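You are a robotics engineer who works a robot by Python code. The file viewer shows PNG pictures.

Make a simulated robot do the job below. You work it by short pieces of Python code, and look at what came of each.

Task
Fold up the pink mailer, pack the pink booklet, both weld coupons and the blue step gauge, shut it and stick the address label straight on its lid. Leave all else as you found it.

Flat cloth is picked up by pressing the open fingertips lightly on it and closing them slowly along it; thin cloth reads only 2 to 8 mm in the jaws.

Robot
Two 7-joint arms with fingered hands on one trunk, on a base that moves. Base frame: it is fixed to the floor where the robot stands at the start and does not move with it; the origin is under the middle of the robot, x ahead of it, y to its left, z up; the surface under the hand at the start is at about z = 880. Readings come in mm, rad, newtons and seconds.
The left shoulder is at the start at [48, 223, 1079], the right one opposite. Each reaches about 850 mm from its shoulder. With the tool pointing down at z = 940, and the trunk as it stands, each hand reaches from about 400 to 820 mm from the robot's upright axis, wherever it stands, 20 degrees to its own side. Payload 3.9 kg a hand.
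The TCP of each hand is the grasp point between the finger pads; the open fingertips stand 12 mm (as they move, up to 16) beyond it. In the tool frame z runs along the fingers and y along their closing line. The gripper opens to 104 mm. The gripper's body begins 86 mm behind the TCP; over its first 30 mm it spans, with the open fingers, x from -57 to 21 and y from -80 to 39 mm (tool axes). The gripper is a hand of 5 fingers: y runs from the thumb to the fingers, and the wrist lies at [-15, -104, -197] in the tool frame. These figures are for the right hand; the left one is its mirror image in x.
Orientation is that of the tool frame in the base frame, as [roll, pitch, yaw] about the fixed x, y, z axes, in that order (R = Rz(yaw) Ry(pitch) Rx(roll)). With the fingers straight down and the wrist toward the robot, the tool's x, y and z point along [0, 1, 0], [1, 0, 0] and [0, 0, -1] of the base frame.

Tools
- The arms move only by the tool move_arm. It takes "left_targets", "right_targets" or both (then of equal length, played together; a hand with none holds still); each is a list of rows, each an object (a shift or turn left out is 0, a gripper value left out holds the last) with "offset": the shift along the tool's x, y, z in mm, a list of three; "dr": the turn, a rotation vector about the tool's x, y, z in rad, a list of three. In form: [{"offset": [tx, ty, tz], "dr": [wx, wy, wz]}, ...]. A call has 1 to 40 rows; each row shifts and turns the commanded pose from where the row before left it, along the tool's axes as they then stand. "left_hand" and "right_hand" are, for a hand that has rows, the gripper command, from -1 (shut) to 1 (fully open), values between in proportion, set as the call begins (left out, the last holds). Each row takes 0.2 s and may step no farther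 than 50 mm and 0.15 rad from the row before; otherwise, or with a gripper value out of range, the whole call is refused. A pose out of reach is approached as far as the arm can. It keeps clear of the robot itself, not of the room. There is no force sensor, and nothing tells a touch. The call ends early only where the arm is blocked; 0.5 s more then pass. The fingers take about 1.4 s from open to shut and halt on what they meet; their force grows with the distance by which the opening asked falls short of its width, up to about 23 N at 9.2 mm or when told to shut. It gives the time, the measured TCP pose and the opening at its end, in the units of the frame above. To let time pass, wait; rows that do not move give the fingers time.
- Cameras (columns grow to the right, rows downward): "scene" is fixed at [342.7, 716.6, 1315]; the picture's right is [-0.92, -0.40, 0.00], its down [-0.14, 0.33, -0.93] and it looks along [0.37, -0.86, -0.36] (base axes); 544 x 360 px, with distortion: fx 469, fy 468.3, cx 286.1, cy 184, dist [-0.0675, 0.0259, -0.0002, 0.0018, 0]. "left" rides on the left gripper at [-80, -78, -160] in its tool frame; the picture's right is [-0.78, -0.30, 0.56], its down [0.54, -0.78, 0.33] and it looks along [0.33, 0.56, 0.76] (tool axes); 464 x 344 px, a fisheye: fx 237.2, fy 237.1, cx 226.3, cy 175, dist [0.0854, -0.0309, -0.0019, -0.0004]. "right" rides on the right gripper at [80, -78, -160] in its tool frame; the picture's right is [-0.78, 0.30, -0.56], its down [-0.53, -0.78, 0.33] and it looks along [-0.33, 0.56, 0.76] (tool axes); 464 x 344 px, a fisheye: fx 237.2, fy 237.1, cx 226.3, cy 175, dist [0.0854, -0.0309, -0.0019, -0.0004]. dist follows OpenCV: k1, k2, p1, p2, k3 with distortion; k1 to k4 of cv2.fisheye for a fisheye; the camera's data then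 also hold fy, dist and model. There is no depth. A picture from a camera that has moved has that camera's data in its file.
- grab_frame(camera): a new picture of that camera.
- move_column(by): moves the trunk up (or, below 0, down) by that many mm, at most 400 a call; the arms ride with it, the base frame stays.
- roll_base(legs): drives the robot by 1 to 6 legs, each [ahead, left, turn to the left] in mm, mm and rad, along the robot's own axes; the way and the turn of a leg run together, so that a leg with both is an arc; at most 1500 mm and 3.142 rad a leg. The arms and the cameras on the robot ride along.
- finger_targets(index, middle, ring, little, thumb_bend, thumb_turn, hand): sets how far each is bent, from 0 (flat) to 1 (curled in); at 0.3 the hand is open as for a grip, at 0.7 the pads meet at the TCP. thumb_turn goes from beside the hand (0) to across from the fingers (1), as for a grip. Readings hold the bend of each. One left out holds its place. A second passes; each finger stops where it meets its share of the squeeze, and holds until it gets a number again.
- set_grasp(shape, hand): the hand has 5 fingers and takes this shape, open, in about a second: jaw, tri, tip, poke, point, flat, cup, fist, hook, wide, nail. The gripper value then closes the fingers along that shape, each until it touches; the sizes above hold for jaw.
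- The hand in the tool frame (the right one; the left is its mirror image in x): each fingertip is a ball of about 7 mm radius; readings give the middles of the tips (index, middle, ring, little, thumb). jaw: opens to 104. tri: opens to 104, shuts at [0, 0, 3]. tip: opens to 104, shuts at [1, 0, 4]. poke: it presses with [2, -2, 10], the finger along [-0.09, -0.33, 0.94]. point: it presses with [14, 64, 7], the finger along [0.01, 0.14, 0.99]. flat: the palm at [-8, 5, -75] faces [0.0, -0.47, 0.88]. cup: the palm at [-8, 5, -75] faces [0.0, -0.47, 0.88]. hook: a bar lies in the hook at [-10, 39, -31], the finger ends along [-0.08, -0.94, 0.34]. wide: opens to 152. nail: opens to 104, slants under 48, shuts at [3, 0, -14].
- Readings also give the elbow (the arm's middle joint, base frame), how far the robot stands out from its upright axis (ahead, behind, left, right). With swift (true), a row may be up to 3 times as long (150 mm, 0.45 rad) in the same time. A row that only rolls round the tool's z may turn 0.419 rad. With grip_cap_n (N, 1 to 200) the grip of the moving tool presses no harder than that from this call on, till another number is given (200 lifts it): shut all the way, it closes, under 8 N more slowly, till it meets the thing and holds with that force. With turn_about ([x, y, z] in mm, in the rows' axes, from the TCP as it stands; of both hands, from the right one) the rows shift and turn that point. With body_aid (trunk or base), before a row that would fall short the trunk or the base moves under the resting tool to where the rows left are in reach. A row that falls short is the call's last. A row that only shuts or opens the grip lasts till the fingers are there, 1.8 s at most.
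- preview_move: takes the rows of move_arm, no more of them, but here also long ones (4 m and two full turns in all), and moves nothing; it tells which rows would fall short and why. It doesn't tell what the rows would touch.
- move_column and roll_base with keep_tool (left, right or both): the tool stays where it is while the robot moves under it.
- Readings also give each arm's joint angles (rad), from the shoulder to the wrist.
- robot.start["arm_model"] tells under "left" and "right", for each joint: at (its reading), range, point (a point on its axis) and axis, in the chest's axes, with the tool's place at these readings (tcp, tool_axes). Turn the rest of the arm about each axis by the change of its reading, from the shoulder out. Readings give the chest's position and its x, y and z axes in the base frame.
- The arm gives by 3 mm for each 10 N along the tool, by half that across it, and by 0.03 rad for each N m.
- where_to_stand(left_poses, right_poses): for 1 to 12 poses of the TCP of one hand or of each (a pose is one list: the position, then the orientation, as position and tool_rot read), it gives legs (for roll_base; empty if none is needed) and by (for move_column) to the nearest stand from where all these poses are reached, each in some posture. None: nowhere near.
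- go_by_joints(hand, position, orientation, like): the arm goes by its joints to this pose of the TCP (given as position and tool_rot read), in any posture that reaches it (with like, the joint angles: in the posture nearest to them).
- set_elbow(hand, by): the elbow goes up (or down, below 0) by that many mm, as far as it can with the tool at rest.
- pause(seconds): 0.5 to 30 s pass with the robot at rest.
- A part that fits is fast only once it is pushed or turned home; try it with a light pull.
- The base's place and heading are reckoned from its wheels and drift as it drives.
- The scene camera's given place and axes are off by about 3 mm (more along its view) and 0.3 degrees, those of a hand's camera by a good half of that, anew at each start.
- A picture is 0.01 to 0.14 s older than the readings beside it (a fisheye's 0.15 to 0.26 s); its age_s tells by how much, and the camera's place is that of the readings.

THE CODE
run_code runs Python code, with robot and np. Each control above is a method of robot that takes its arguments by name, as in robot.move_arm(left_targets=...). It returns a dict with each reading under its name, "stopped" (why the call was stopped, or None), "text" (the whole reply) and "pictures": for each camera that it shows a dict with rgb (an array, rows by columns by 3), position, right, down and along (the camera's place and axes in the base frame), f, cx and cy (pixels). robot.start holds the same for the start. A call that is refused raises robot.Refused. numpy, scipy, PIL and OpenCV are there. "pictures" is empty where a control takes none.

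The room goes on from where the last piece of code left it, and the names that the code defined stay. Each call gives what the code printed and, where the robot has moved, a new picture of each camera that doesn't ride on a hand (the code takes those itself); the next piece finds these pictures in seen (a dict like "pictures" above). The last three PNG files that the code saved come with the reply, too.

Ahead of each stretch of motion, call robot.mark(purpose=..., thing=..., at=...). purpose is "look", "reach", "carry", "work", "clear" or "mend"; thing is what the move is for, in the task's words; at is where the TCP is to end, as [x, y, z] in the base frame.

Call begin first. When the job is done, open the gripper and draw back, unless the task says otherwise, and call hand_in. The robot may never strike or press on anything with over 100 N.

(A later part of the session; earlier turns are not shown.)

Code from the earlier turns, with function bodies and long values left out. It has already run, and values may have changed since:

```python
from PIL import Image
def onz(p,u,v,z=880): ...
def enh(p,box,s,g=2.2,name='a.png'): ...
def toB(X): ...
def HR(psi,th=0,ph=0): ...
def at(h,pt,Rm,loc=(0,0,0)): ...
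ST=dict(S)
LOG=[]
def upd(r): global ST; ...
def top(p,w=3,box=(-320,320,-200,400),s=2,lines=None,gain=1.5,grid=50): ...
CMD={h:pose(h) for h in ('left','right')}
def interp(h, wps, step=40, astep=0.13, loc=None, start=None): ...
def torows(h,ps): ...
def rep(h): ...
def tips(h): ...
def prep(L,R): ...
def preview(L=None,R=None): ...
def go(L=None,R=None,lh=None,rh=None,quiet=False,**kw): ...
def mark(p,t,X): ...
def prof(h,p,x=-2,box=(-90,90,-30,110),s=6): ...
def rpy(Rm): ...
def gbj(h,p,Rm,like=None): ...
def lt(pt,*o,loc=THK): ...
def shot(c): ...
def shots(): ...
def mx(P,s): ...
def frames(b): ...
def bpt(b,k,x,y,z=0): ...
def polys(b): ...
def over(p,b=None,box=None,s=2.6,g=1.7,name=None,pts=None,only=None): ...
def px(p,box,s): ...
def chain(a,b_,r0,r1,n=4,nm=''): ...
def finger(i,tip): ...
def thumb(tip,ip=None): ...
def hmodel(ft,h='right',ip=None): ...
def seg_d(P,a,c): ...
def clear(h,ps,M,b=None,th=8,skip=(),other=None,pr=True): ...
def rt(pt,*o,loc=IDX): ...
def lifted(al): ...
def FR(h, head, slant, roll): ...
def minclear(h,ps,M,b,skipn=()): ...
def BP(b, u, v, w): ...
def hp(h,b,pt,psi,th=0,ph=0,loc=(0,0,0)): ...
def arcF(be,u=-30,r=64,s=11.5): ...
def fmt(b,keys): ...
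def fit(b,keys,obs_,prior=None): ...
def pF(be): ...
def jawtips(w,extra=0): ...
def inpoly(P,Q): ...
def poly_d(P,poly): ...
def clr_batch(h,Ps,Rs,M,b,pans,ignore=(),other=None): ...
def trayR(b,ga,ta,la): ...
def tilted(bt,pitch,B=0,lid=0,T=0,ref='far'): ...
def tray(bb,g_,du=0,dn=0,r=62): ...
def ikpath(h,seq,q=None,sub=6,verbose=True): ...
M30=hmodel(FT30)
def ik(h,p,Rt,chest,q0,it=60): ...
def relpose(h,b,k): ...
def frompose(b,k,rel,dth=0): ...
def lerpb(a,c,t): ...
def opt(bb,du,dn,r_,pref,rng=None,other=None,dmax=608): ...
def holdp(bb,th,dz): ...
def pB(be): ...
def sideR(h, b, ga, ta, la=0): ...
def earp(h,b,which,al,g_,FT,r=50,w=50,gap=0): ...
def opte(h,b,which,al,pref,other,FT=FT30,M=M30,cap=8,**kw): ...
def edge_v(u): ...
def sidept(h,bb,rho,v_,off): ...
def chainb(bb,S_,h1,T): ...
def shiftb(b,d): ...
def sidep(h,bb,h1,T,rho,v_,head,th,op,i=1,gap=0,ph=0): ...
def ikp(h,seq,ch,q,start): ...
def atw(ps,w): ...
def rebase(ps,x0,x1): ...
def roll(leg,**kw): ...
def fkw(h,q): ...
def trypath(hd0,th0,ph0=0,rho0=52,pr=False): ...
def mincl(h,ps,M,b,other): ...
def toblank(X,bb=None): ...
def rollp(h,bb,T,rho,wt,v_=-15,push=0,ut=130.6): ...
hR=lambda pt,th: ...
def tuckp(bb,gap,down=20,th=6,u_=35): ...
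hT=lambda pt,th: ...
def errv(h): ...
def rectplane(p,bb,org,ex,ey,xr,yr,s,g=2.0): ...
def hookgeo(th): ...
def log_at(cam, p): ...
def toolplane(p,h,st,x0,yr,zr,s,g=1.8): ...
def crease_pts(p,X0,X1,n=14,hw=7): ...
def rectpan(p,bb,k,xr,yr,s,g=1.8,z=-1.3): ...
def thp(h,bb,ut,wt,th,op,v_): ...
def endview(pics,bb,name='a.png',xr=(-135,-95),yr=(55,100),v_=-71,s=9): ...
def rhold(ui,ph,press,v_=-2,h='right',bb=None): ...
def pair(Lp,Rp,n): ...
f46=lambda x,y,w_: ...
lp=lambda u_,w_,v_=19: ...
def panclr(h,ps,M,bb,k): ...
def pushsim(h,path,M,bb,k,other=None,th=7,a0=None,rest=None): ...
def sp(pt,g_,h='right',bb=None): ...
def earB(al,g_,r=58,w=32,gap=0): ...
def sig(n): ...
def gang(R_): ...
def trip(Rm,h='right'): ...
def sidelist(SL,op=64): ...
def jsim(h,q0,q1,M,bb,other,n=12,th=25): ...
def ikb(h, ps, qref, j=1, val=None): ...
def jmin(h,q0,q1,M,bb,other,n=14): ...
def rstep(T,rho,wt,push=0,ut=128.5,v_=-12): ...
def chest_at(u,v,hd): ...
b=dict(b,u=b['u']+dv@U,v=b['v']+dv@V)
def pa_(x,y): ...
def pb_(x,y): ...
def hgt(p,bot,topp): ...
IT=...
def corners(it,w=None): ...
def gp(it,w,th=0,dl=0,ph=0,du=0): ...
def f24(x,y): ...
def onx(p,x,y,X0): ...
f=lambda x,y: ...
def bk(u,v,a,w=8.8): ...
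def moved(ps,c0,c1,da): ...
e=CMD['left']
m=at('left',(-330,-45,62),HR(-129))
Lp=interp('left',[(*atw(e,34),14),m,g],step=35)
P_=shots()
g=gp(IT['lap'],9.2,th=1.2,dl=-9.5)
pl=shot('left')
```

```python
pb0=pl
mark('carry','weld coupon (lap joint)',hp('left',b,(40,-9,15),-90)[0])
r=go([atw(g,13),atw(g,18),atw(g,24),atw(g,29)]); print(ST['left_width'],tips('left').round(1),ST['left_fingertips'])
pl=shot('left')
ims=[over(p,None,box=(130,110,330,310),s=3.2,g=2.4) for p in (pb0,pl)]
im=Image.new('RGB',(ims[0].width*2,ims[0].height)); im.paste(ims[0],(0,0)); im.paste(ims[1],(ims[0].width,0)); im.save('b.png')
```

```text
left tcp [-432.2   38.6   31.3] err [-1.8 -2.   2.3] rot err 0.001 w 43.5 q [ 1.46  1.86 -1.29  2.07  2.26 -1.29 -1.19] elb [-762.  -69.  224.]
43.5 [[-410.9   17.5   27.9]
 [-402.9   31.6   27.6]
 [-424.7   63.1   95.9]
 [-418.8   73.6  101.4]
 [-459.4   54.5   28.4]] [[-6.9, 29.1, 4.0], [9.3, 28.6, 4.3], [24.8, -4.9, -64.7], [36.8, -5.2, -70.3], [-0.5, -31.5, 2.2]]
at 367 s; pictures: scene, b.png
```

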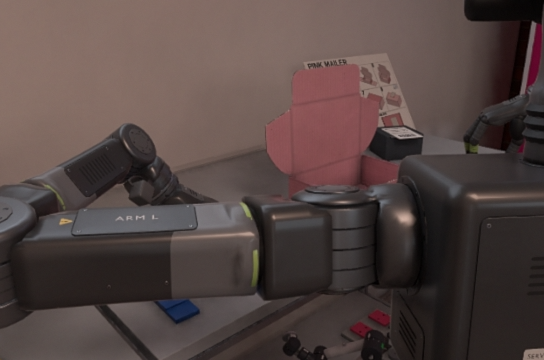

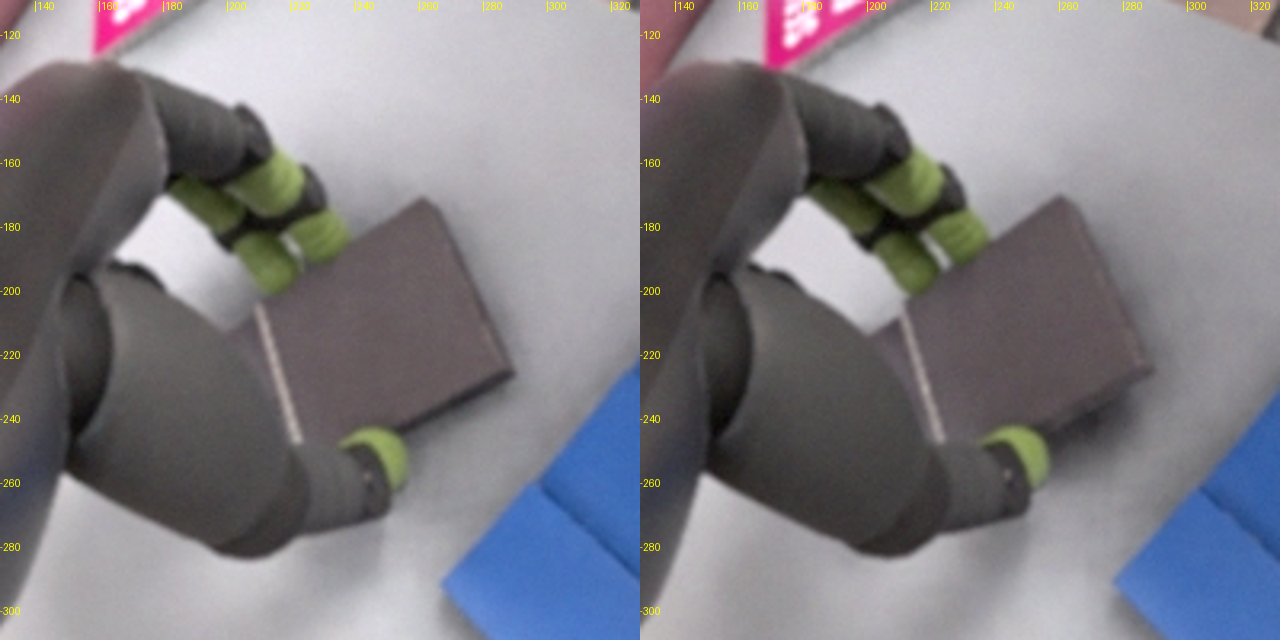

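```python
ov=hp('left',b,(40,-9,104),-90,1.2)
way=[(*at('left',(-410,34,62),HR(-119,1.2)),22),(*at('left',(-310,24,108),HR(-110,1.2)),34),(*at('left',(-140,22,120),HR(-100,1.2)),36),(*hp('left',b,(0,-9,116),-90,1.2),34),(*ov,20)]
Lp=interp('left',way); Mh=hmodel(jawtips(50))
print([clear('left',ps,Mh,b,18,other=(CMD['right'],M30)) for ps in Lp]); preview(Lp+[atw(ov,15)])
r=go(Lp); print(ST['left_width'])
P_=shots()
over(P_['left'],b,s=2.4,name='a.png'); over(P_['right'],b,s=2.4,name='b.png')
```

```text
[[], [], [], [], [], [], [], [], [], [], [], [], [], [], [], [], [], []]
19 rows: every row is in reach
left fingertips at the last pose, as now bent (base frame): [[559.0, -292.0, 893.0], [575.0, -299.0, 893.0], [604.0, -274.0, 961.0], [615.0, -279.0, 966.0], [592.0, -241.0, 892.0]]
left tcp [ 13.1  10.1 105.5] err [-0.9 -1.3  1.5] rot err 0.004 w 35.6 q [ 1.69  0.52 -1.23  1.46  1.51 -1.24  0.02] elb [-382.   61.  199.]
35.6
at 372 s; pictures: scene, a.png, b.png
```

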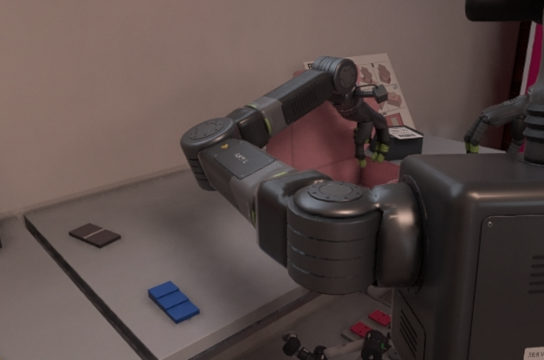

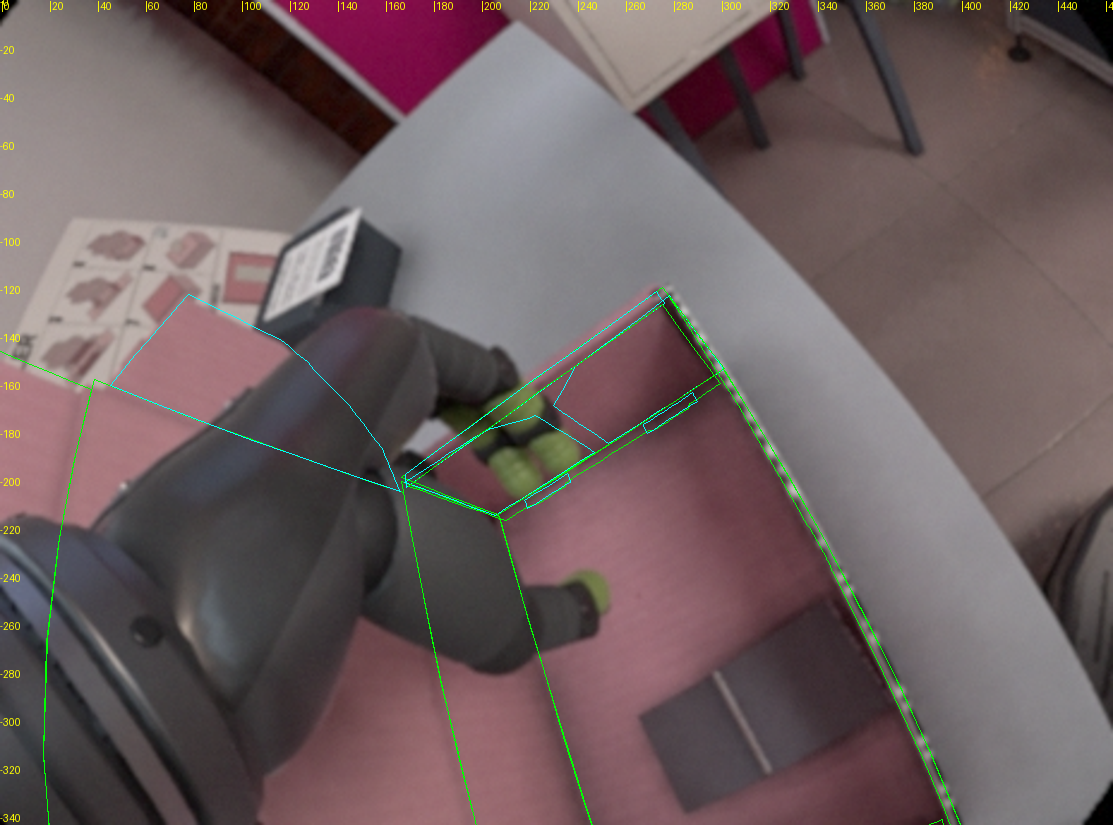

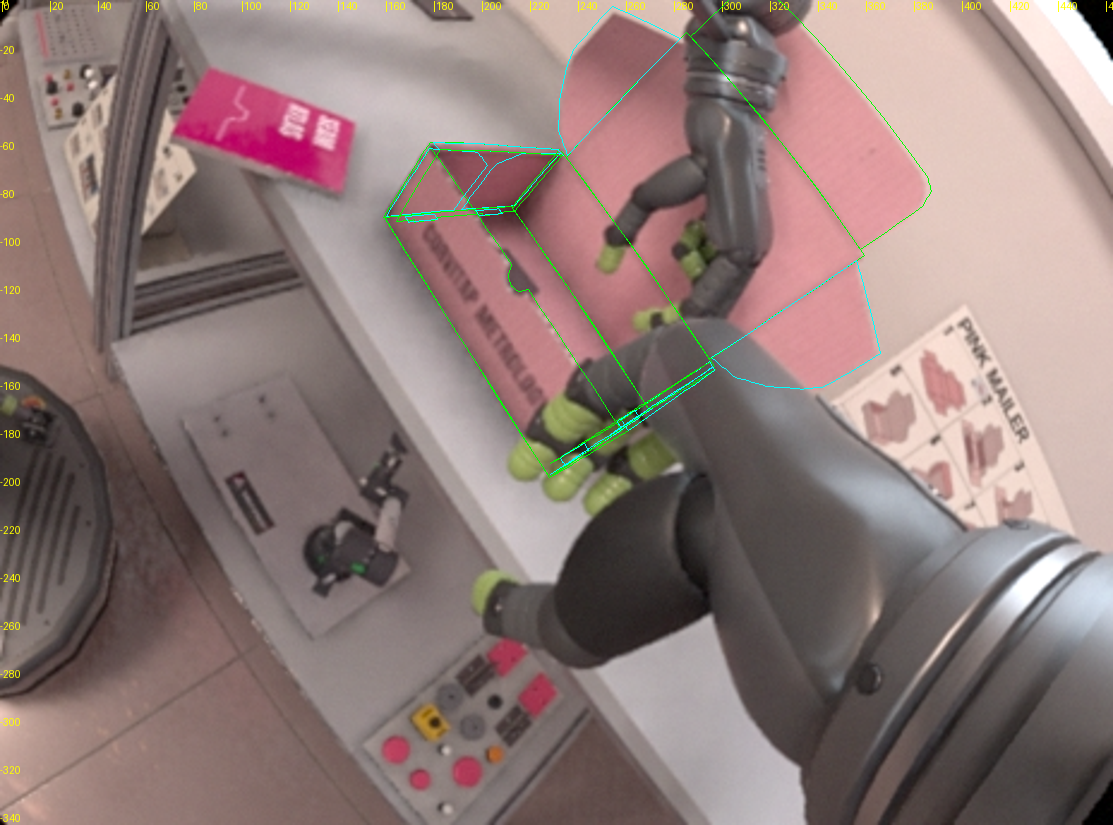

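```python
pl=P_['left']
for n,c,z in [('far right',(640,715),7.5),('far left',(688,812),7.5),('near right',(822,598),12),('near left edge',(884,712),12),('bead r',(716,672),12),('bead l',(769,772),12)]:
    print(n,toblank(toB(onz(pl,*f24(*c),z=880+z)))[0].round(1))
enh(pl,(240,200,420,344),6,g=2.8,name='a.png')
rectplane(pl,b,(0,0,10),(1,0,0),(0,1,0),(-125,125),(-90,90),4).save('b.png')
print([(i['time_s'],i['left_width']) for i in LOG[-12:]])
```

```text
far right [-18.9  31.7   7.5]
far left [-68.4  25.7   7.5]
near right [ -6.6 -66.6  12. ]
near left edge [-59.6 -69.1  12. ]
bead r [-14.8 -11.7  12. ]
bead l [-63.2 -16.6  12. ]
[(362.3, 66.7), (363.7, 44.7), (363.7, 44.7), (364.6, 54.5), (366.0, 43.4), (366.0, 43.4), (367.3, 43.5), (367.3, 43.5), (372.1, 35.6), (372.1, 35.6), (372.1, 35.6), (372.1, 35.6)]
at 372 s; pictures: a.png, b.png
```

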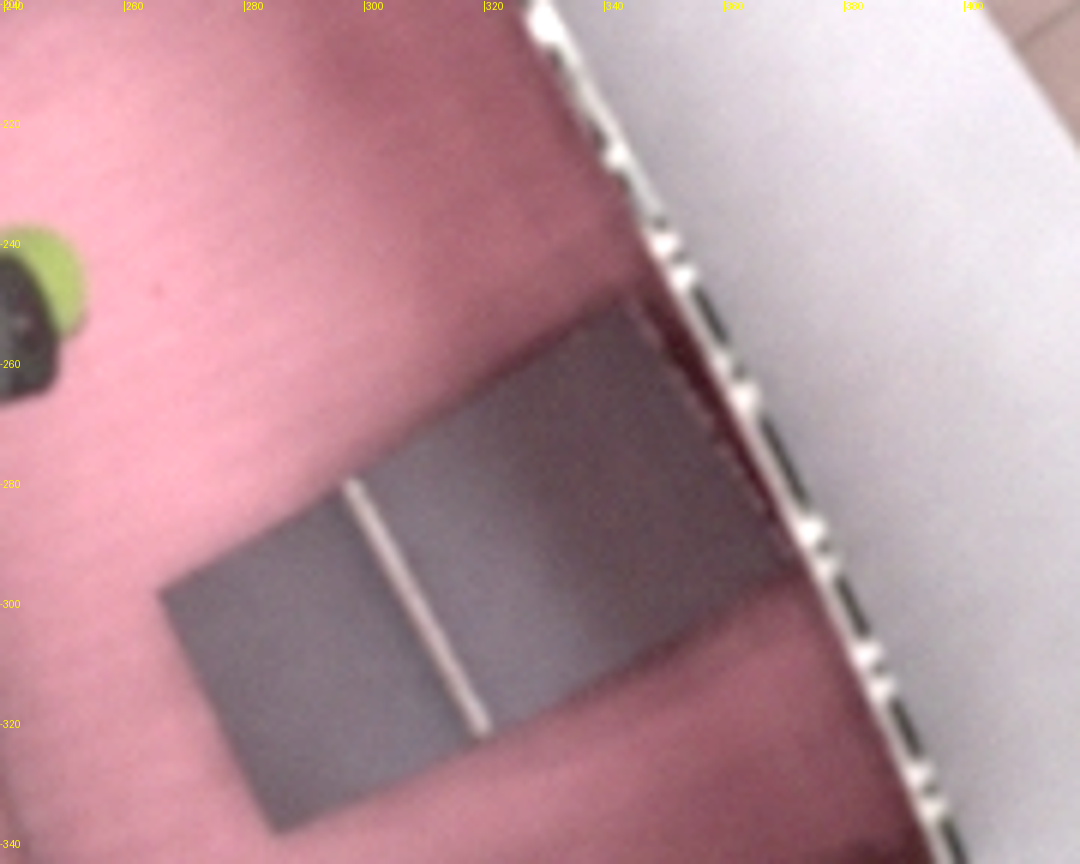

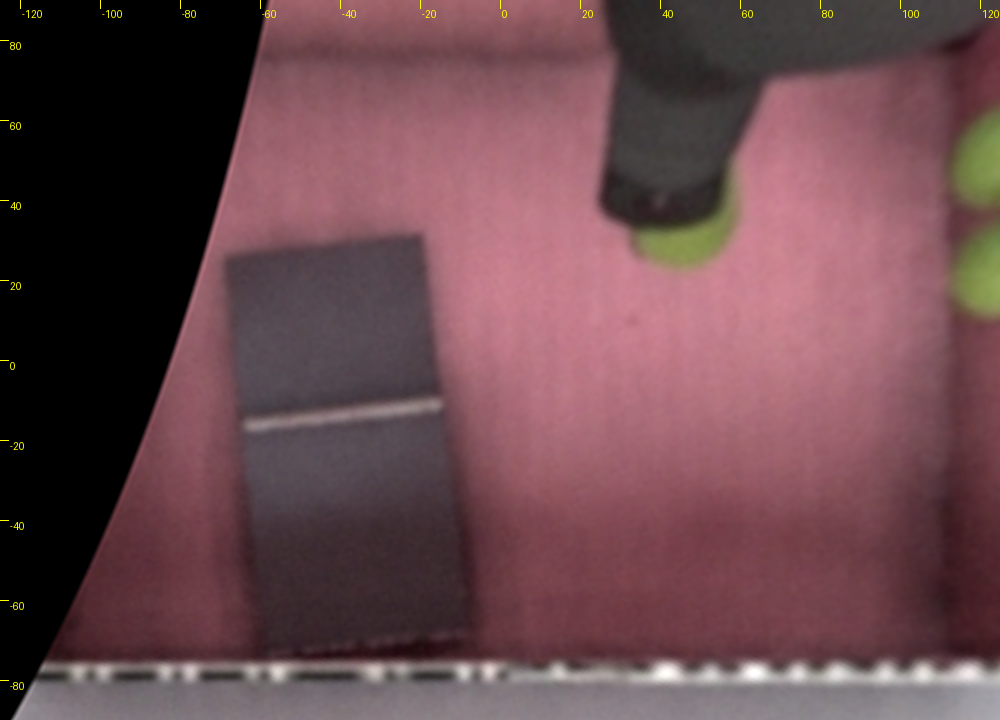

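```python
mark('mend','weld coupon (lap joint): shift it off the front wall',hp('left',b,(-38,-28,5),-84)[0])
r=upd(robot.set_grasp(shape='nail',hand='left')); print(ST['left_width'],ST['left_fingertips'],ST['left_bend'])
o2=hp('left',b,(-37.5,-28,88),-84,0)
r=go(interp('left',[o2],step=30),lh=60/52-1); print(ST['left_width'],ST['left_fingertips'],ST['left_bend'])
P_=shots()
enh(P_['right'],(190,30,330,150),8,g=2.0,name='a.png'); over(P_['left'],None,box=(130,110,380,330),s=4.4,g=2.4,name='b.png'); enh(P_['scene'],(300,90,400,190),10,g=2.5,name='c.png')
```

```text
91.4 [[-0.7, 57.4, 3.1], [8.6, -4.0, -44.0], [25.4, -6.7, -54.6], [36.8, -8.0, -61.6], [0.5, -56.7, 2.3]] [0.32, 0.91, 0.95, 0.96, 0.34, 0.98]
left tcp [-65.6   2.   87.3] err [-0.2 -1.4 -0.7] rot err 0.006 w 60.7 q [ 1.66  0.75 -1.24  1.81  1.46 -1.24  0.25] elb [-454.   76.  195.]
60.7 [[1.0, 36.9, -3.0], [9.2, -4.0, -47.5], [25.4, -6.7, -54.6], [36.8, -8.0, -61.6], [0.5, -37.4, -4.9]] [0.51, 0.93, 0.95, 0.96, 0.38, 1.0]
at 374 s; pictures: scene, a.png, b.png, c.png
```

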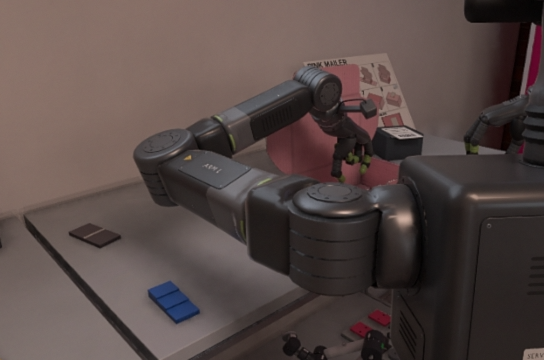

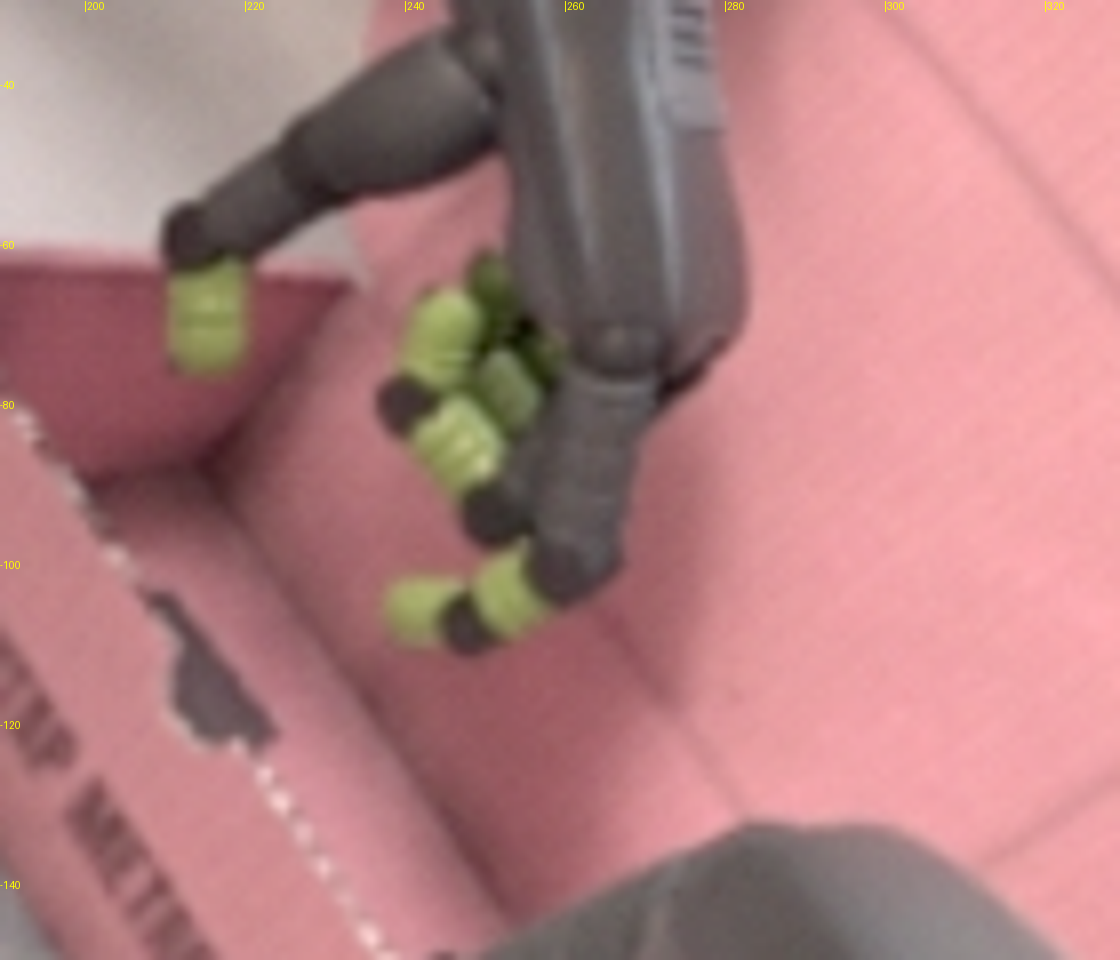

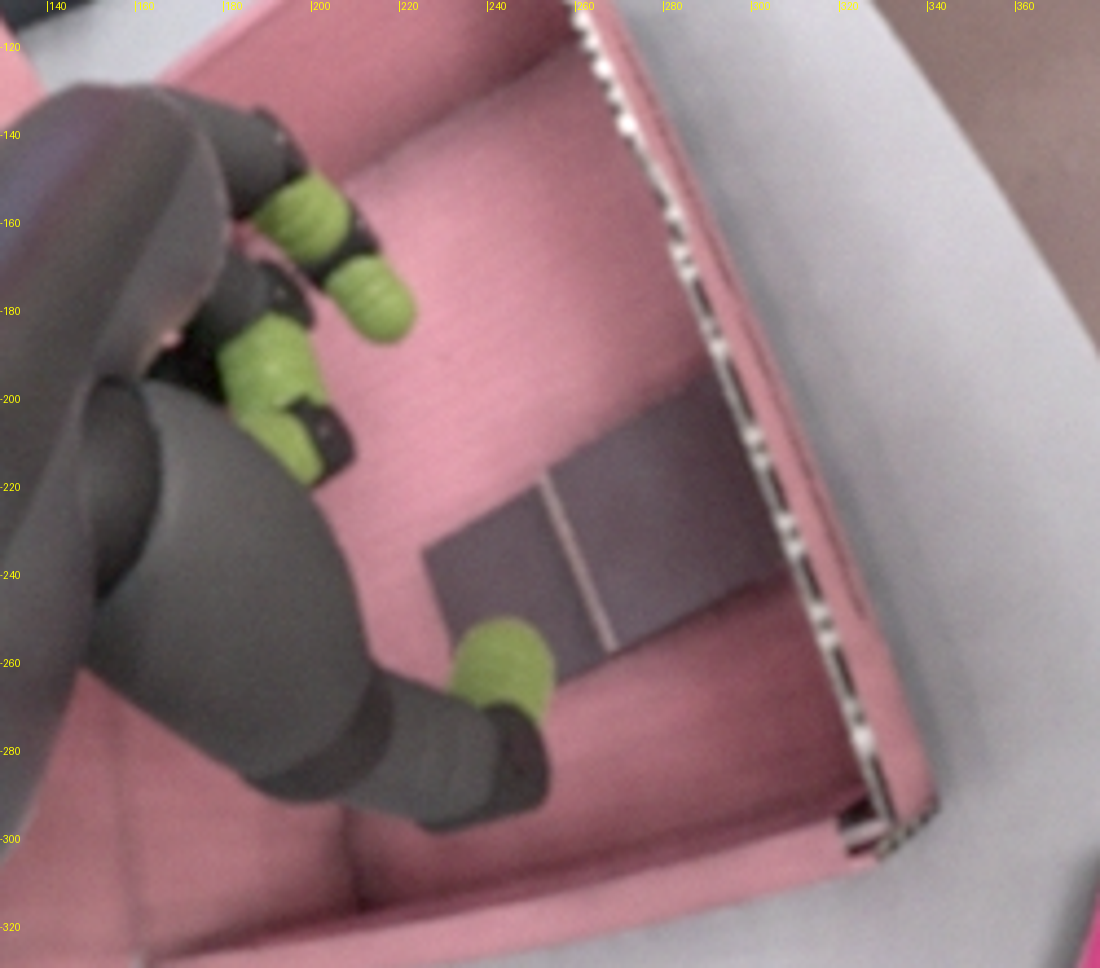

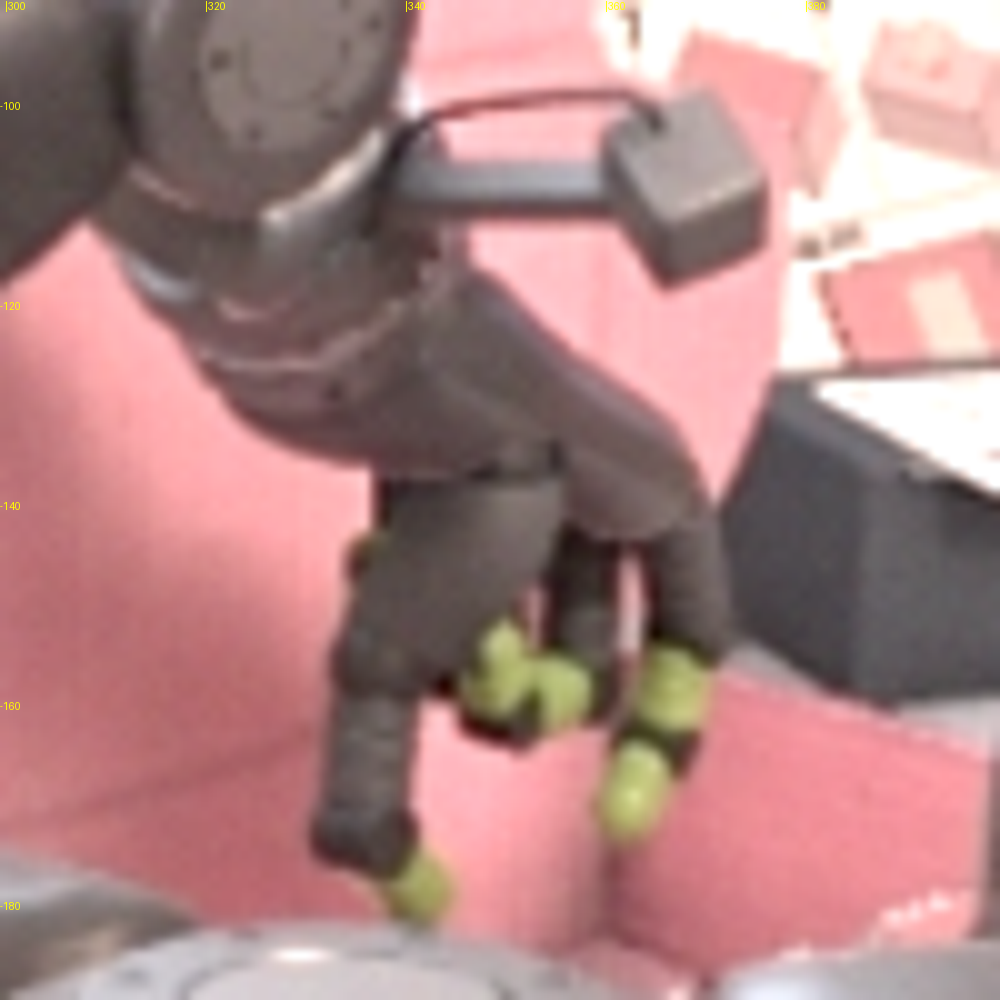

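```python
pl=P_['left']
def f44(x,y): return (130+x/4.4-.5,110+y/4.4-.5)
for n,c,z in [('far right',(421,551),7.5),('bead r',(542,472),12),('bead l',(613,652),12)]:
    print(n,toblank(toB(onz(pl,*f44(*c),z=880+z)))[0].round(1))
gl=hp('left',b,(-37.8,-29,2.5),-84,1.5)
r=go(interp('left',[atw(gl,22),(*gl,7)],step=24),lh=58/52-1); print(ST['left_width'],toblank(tips('left')).round(1)[[0,4]],ST['left_fingertips'])
pa=shot('left')
r=go([atw(gl,0.5)],lh=-1,grip_cap_n=12); print(ST['left_width'],toblank(tips('left')).round(1)[[0,4]],ST['left_fingertips'])
pl=shot('left')
def duo(ps,box,s,name,g=2.4):
    ims=[over(p,None,box=box,s=s,g=g) for p in ps]
    im=Image.new('RGB',(ims[0].width*len(ims),ims[0].height))
    for i,x in enumerate(ims): im.paste(x,(i*x.width,0))
    im.save(name)
duo([pa,pl],(160,140,310,300),4.5,'b.png',g=3)
```

```text
far right [-17.5  31.6   7.5]
bead r [-12.4 -12.5  12. ]
bead l [-62.8 -17.7  12. ]
left tcp [-66.4   1.1   5.7] err [-0.5 -1.3  3.2] rot err 0.002 w 57.4 q [ 1.49  0.79 -1.29  1.86  1.3  -1.08  0.26] elb [-472.   79.  154.]
57.4 [[ -3.2 -26.5  13.1]
 [-74.8 -34.8  12.7]] [[0.2, 35.3, -6.5], [9.2, -4.0, -47.5], [25.4, -6.7, -54.6], [36.0, -8.4, -61.0], [-0.5, -36.8, -7.9]]
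left tcp [-66.3   0.4   1.6] err [-0.4 -2.   1.1] rot err 0.003 w 49.2 q [ 1.48  0.79 -1.29  1.86  1.3  -1.08  0.26] elb [-469.   77.  151.]
49.2 [[ -4.4 -28.1  12.9]
 [-67.9 -35.4  15.3]] [[-0.6, 33.9, -10.5], [9.2, -4.0, -47.5], [25.4, -6.7, -54.6], [36.0, -8.4, -61.0], [-1.2, -30.0, -14.4]]
at 377 s; pictures: scene, b.png
```

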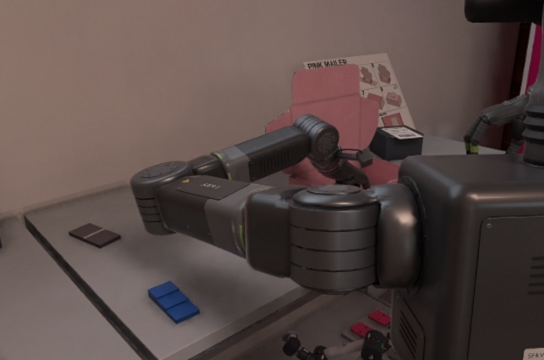

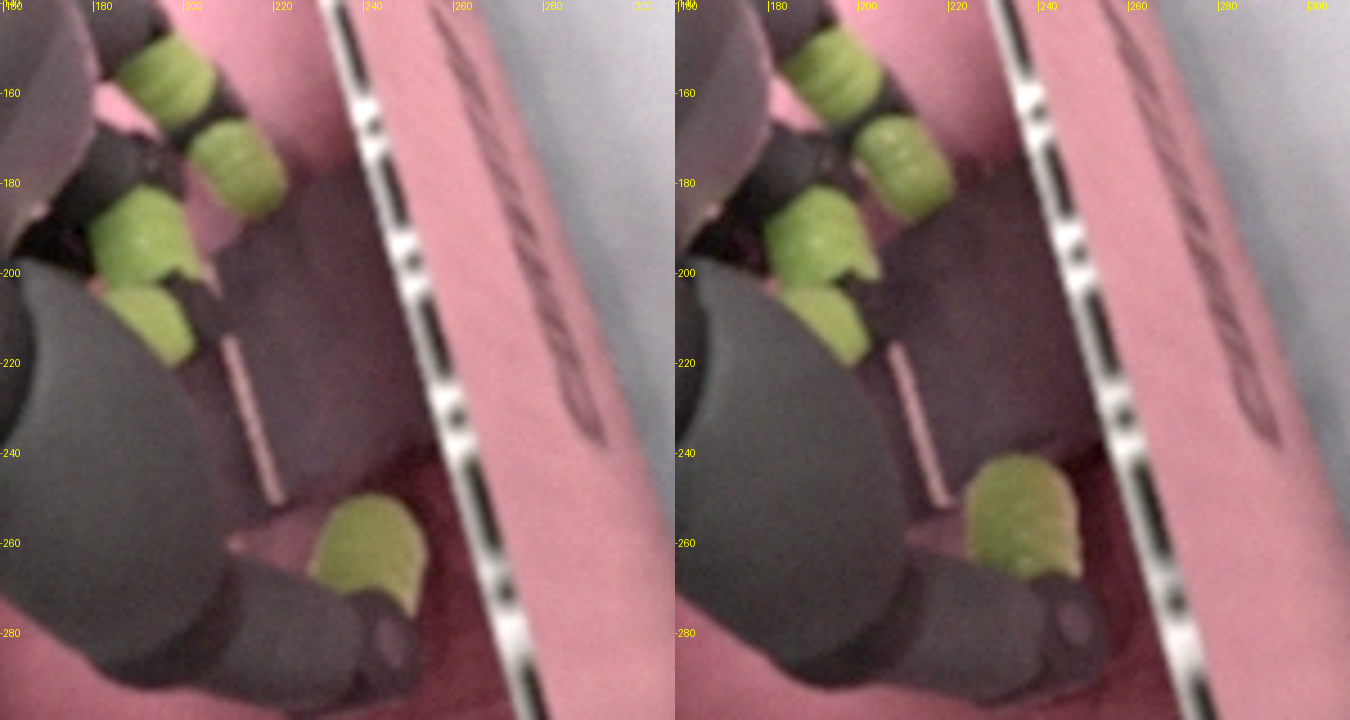

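```python
pa=pl
g2=hp('left',b,(-39.5,-11,10),-85,1.5)
r=go([atw(gl,5),atw(gl,10),(0.5*(atw(gl,10)[0]+g2[0]),gl[1]),g2]); print(ST['left_width'],toblank(tips('left')).round(1)[[0,4]],ST['left_fingertips'])
pl=shot('left')
duo([pa,pl],(160,140,310,300),4.5,'b.png',g=3)
```

```text
left tcp [-65.9  19.8  10.6] err [-0.9 -0.7  0.6] rot err 0.004 w 48.2 q [ 1.51  0.8  -1.29  1.8   1.37 -1.07  0.17] elb [-471.   77.  158.]
48.2 [[ -9.4  -9.2  20.9]
 [-68.6 -16.   23.6]] [[0.0, 31.3, -9.5], [9.1, -3.8, -57.2], [24.4, -5.3, -63.0], [36.1, -6.3, -68.2], [-1.6, -28.2, -13.8]]
at 378 s; pictures: scene, b.png
```

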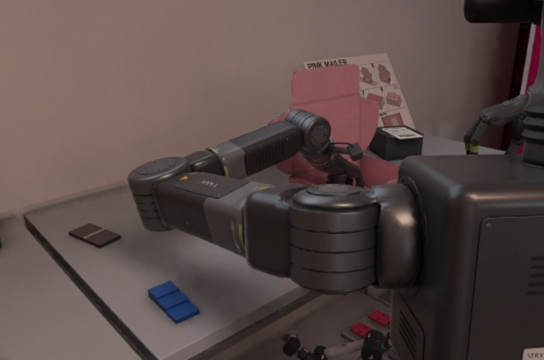

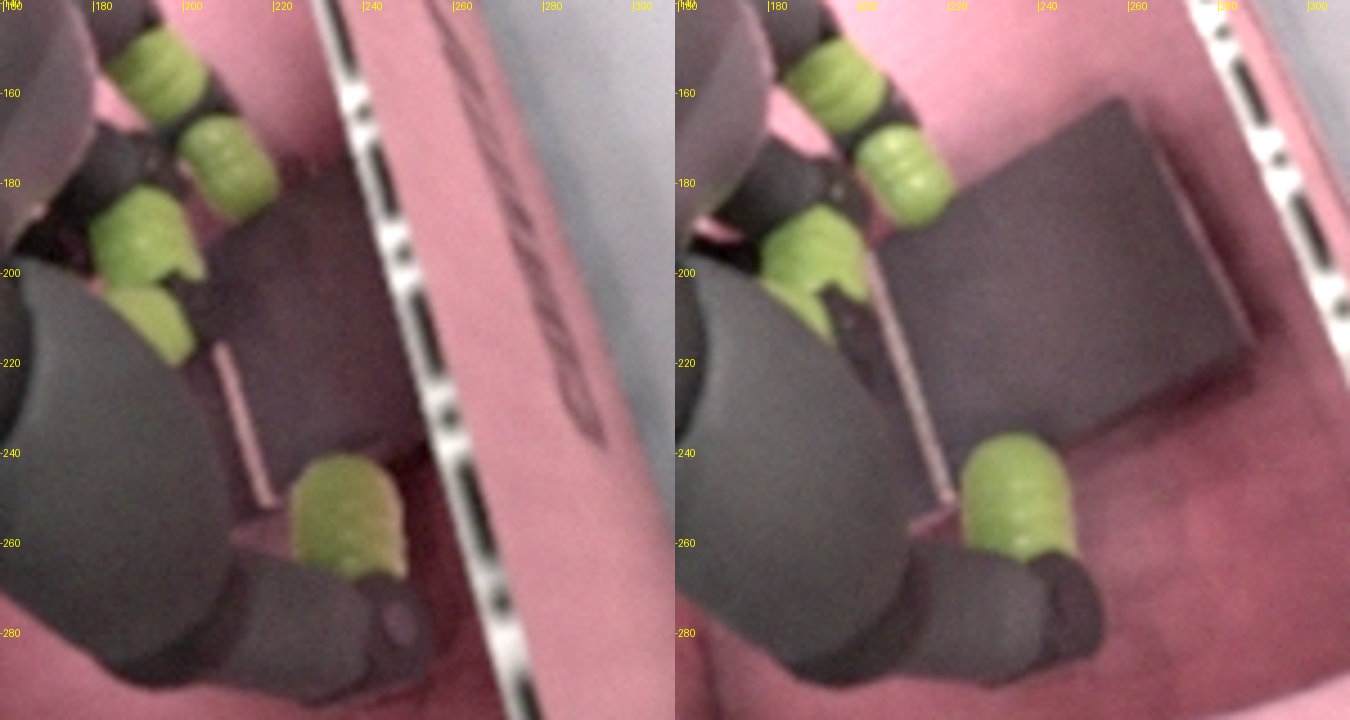

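```python
pa=pl
r=upd(robot.pause(seconds=4)); print(ST['left_width'],ST['left_fingertips'])
pl=shot('left')
duo([pa,pl],(160,140,310,300),4.5,'b.png',g=3)
import cv2
def shiftof(p1,p2,box):
    a=cv2.cvtColor(p1['rgb'][box[1]:box[3],box[0]:box[2]],cv2.COLOR_RGB2GRAY).astype(np.float32); c=cv2.cvtColor(p2['rgb'][box[1]:box[3],box[0]:box[2]],cv2.COLOR_RGB2GRAY).astype(np.float32)
    a=cv2.GaussianBlur(a,(0,0),1); c=cv2.GaussianBlur(c,(0,0),1)
    W=np.eye(2,3,dtype=np.float32); cc,W=cv2.findTransformECC(a,c,W,cv2.MOTION_TRANSLATION); return W[:,2].round(2),round(cc,3)
print(shiftof(pa,pl,(240,150,300,232)))
```

```text
48.2 [[0.0, 31.3, -9.5], [8.9, -3.2, -58.0], [25.1, -4.0, -66.0], [36.6, -5.3, -69.4], [-1.6, -28.2, -13.8]]
(array([-1.07,  0.12], dtype=float32), 0.994)
at 382 s; pictures: scene, b.png
```

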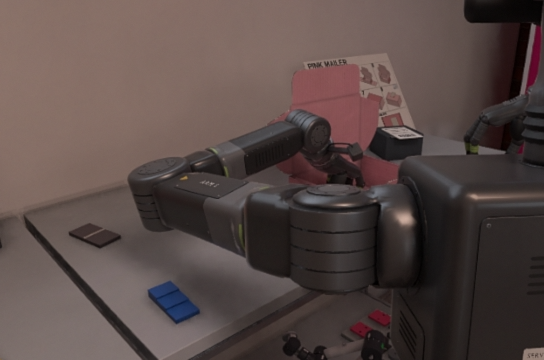

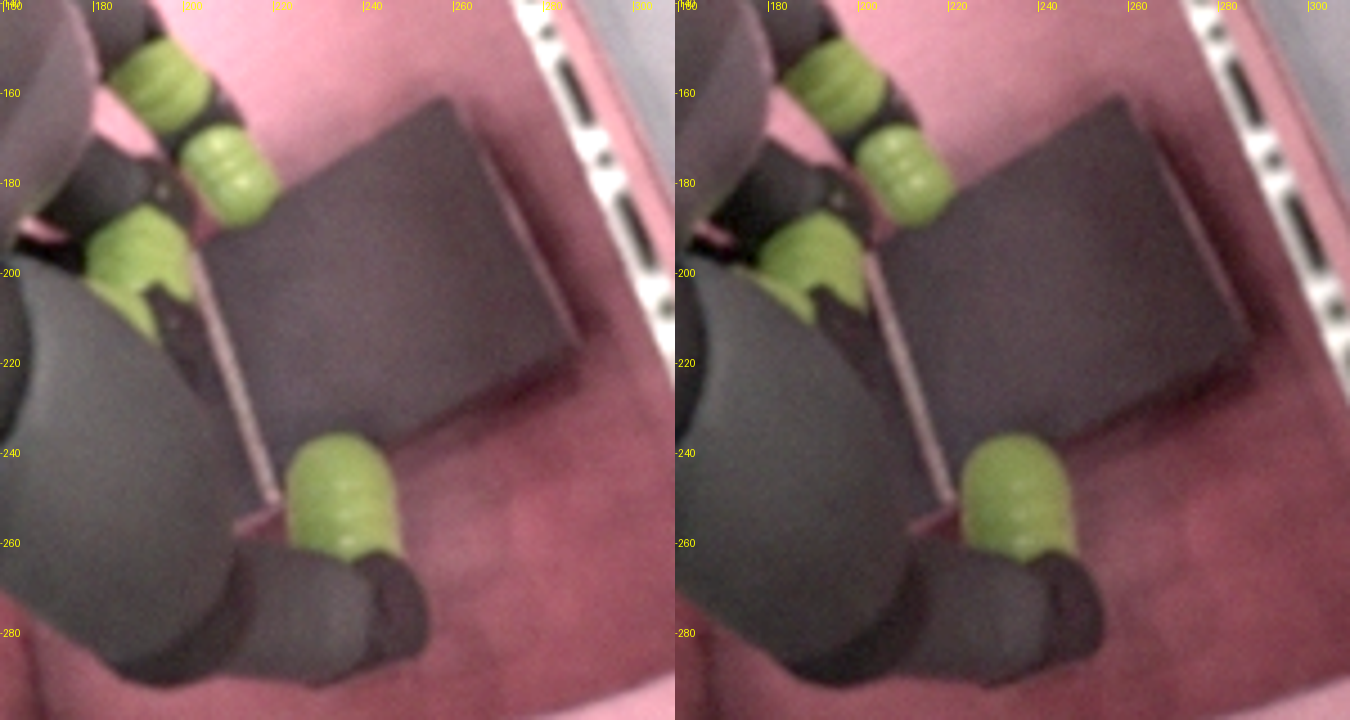

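```python
g3=hp('left',b,(-42.5,-8,2.0),-87,1.5)
r=go([(0.5*(g2[0]+g3[0])+[0,0,1.5],g3[1]),g3],quiet=True)
mark('clear','weld coupon (lap joint)',atw(g3,108)[0])
r=go([atw(g3,4),atw(g3,9),atw(g3,16)],lh=61/52-1,grip_cap_n=200,quiet=True)
pl=shot('left'); over(pl,None,box=(130,110,380,330),s=4.4,g=3,name='b.png')
IT['butt'].update(c=(-482.5,328.3),a=8.2)
gb=gp(IT['butt'],45,th=1.5)
up=hp('left',b,(-42,-8,70),-87,1.5)
way=[(*up,28),hp('left',b,(-70,-10,112),-86,1.5),at('left',(-250,20,125),HR(-90,1.5)),at('left',(-380,150,105),HR(-85,1.5)),gb]
Lp=interp('left',way,step=42)
MN=hmodel(np.array([[0,44,-2],[-9,20,-30],[-25,10,-40],[-36,5,-50],[0,-50,-3.]]))
print([clear('left',ps,MN,b,12) for ps in Lp]); preview(Lp+[atw(gb,-2)])
```

```text
[['iL/tt 9', 'iL/th 10'], ['iL/tt 10', 'iL/th 11'], ['oL/tt 10', 'sL/tt 2', 'sL/th 11', 'iL/tt 3', 'iL/th 12'], [], [], [], [], [], [], [], [], [], [], [], [], [], [], [], []]
20 rows: every row is in reach
left fingertips at the last pose, as now bent (base frame): [[1023.0, 74.0, 884.0], [1039.0, 114.0, 930.0], [1056.0, 114.0, 940.0], [1068.0, 113.0, 945.0], [1036.0, 147.0, 884.0]]
at 384 s; pictures: scene, b.png
```

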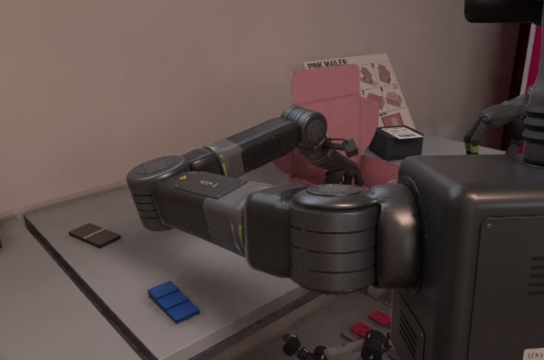

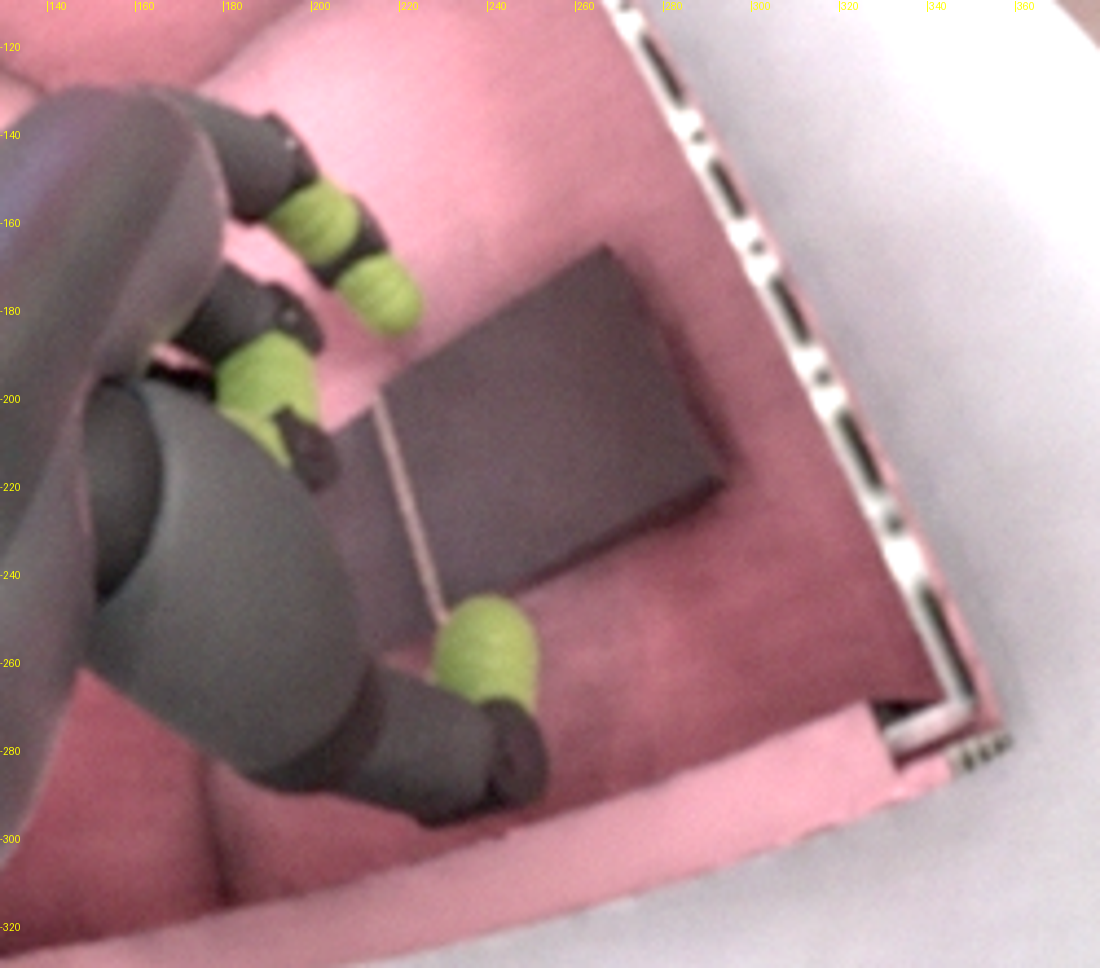

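```python
mark('reach','weld coupon (butt joint)',atw(gb,-2)[0])
way=[(*hp('left',b,(-41,-8,88),-87,1.5),30),hp('left',b,(-70,-10,116),-86,1.5),at('left',(-250,20,122),HR(-90,1.5)),at('left',(-380,150,100),HR(-85,1.5)),atw(gb,38)]
r=go(interp('left',way,step=42))
P_=shots(); pl=P_['left']
over(pl,None,s=2.4,name='a.png',pts=corners(IT['butt'])); top(pl,w=7.5,box=(-560,-400,250,410),s=6,gain=2.0,grid=20).save('c.png')
```

```text
left tcp [-482.8  326.6   40. ] err [-0.3 -1.7  2. ] rot err 0.004 w 60.7 q [ 1.45  1.4  -1.1   0.91  2.   -1.43 -1.14] elb [-660.   32.  196.]
at 389 s; pictures: scene, a.png, c.png
```

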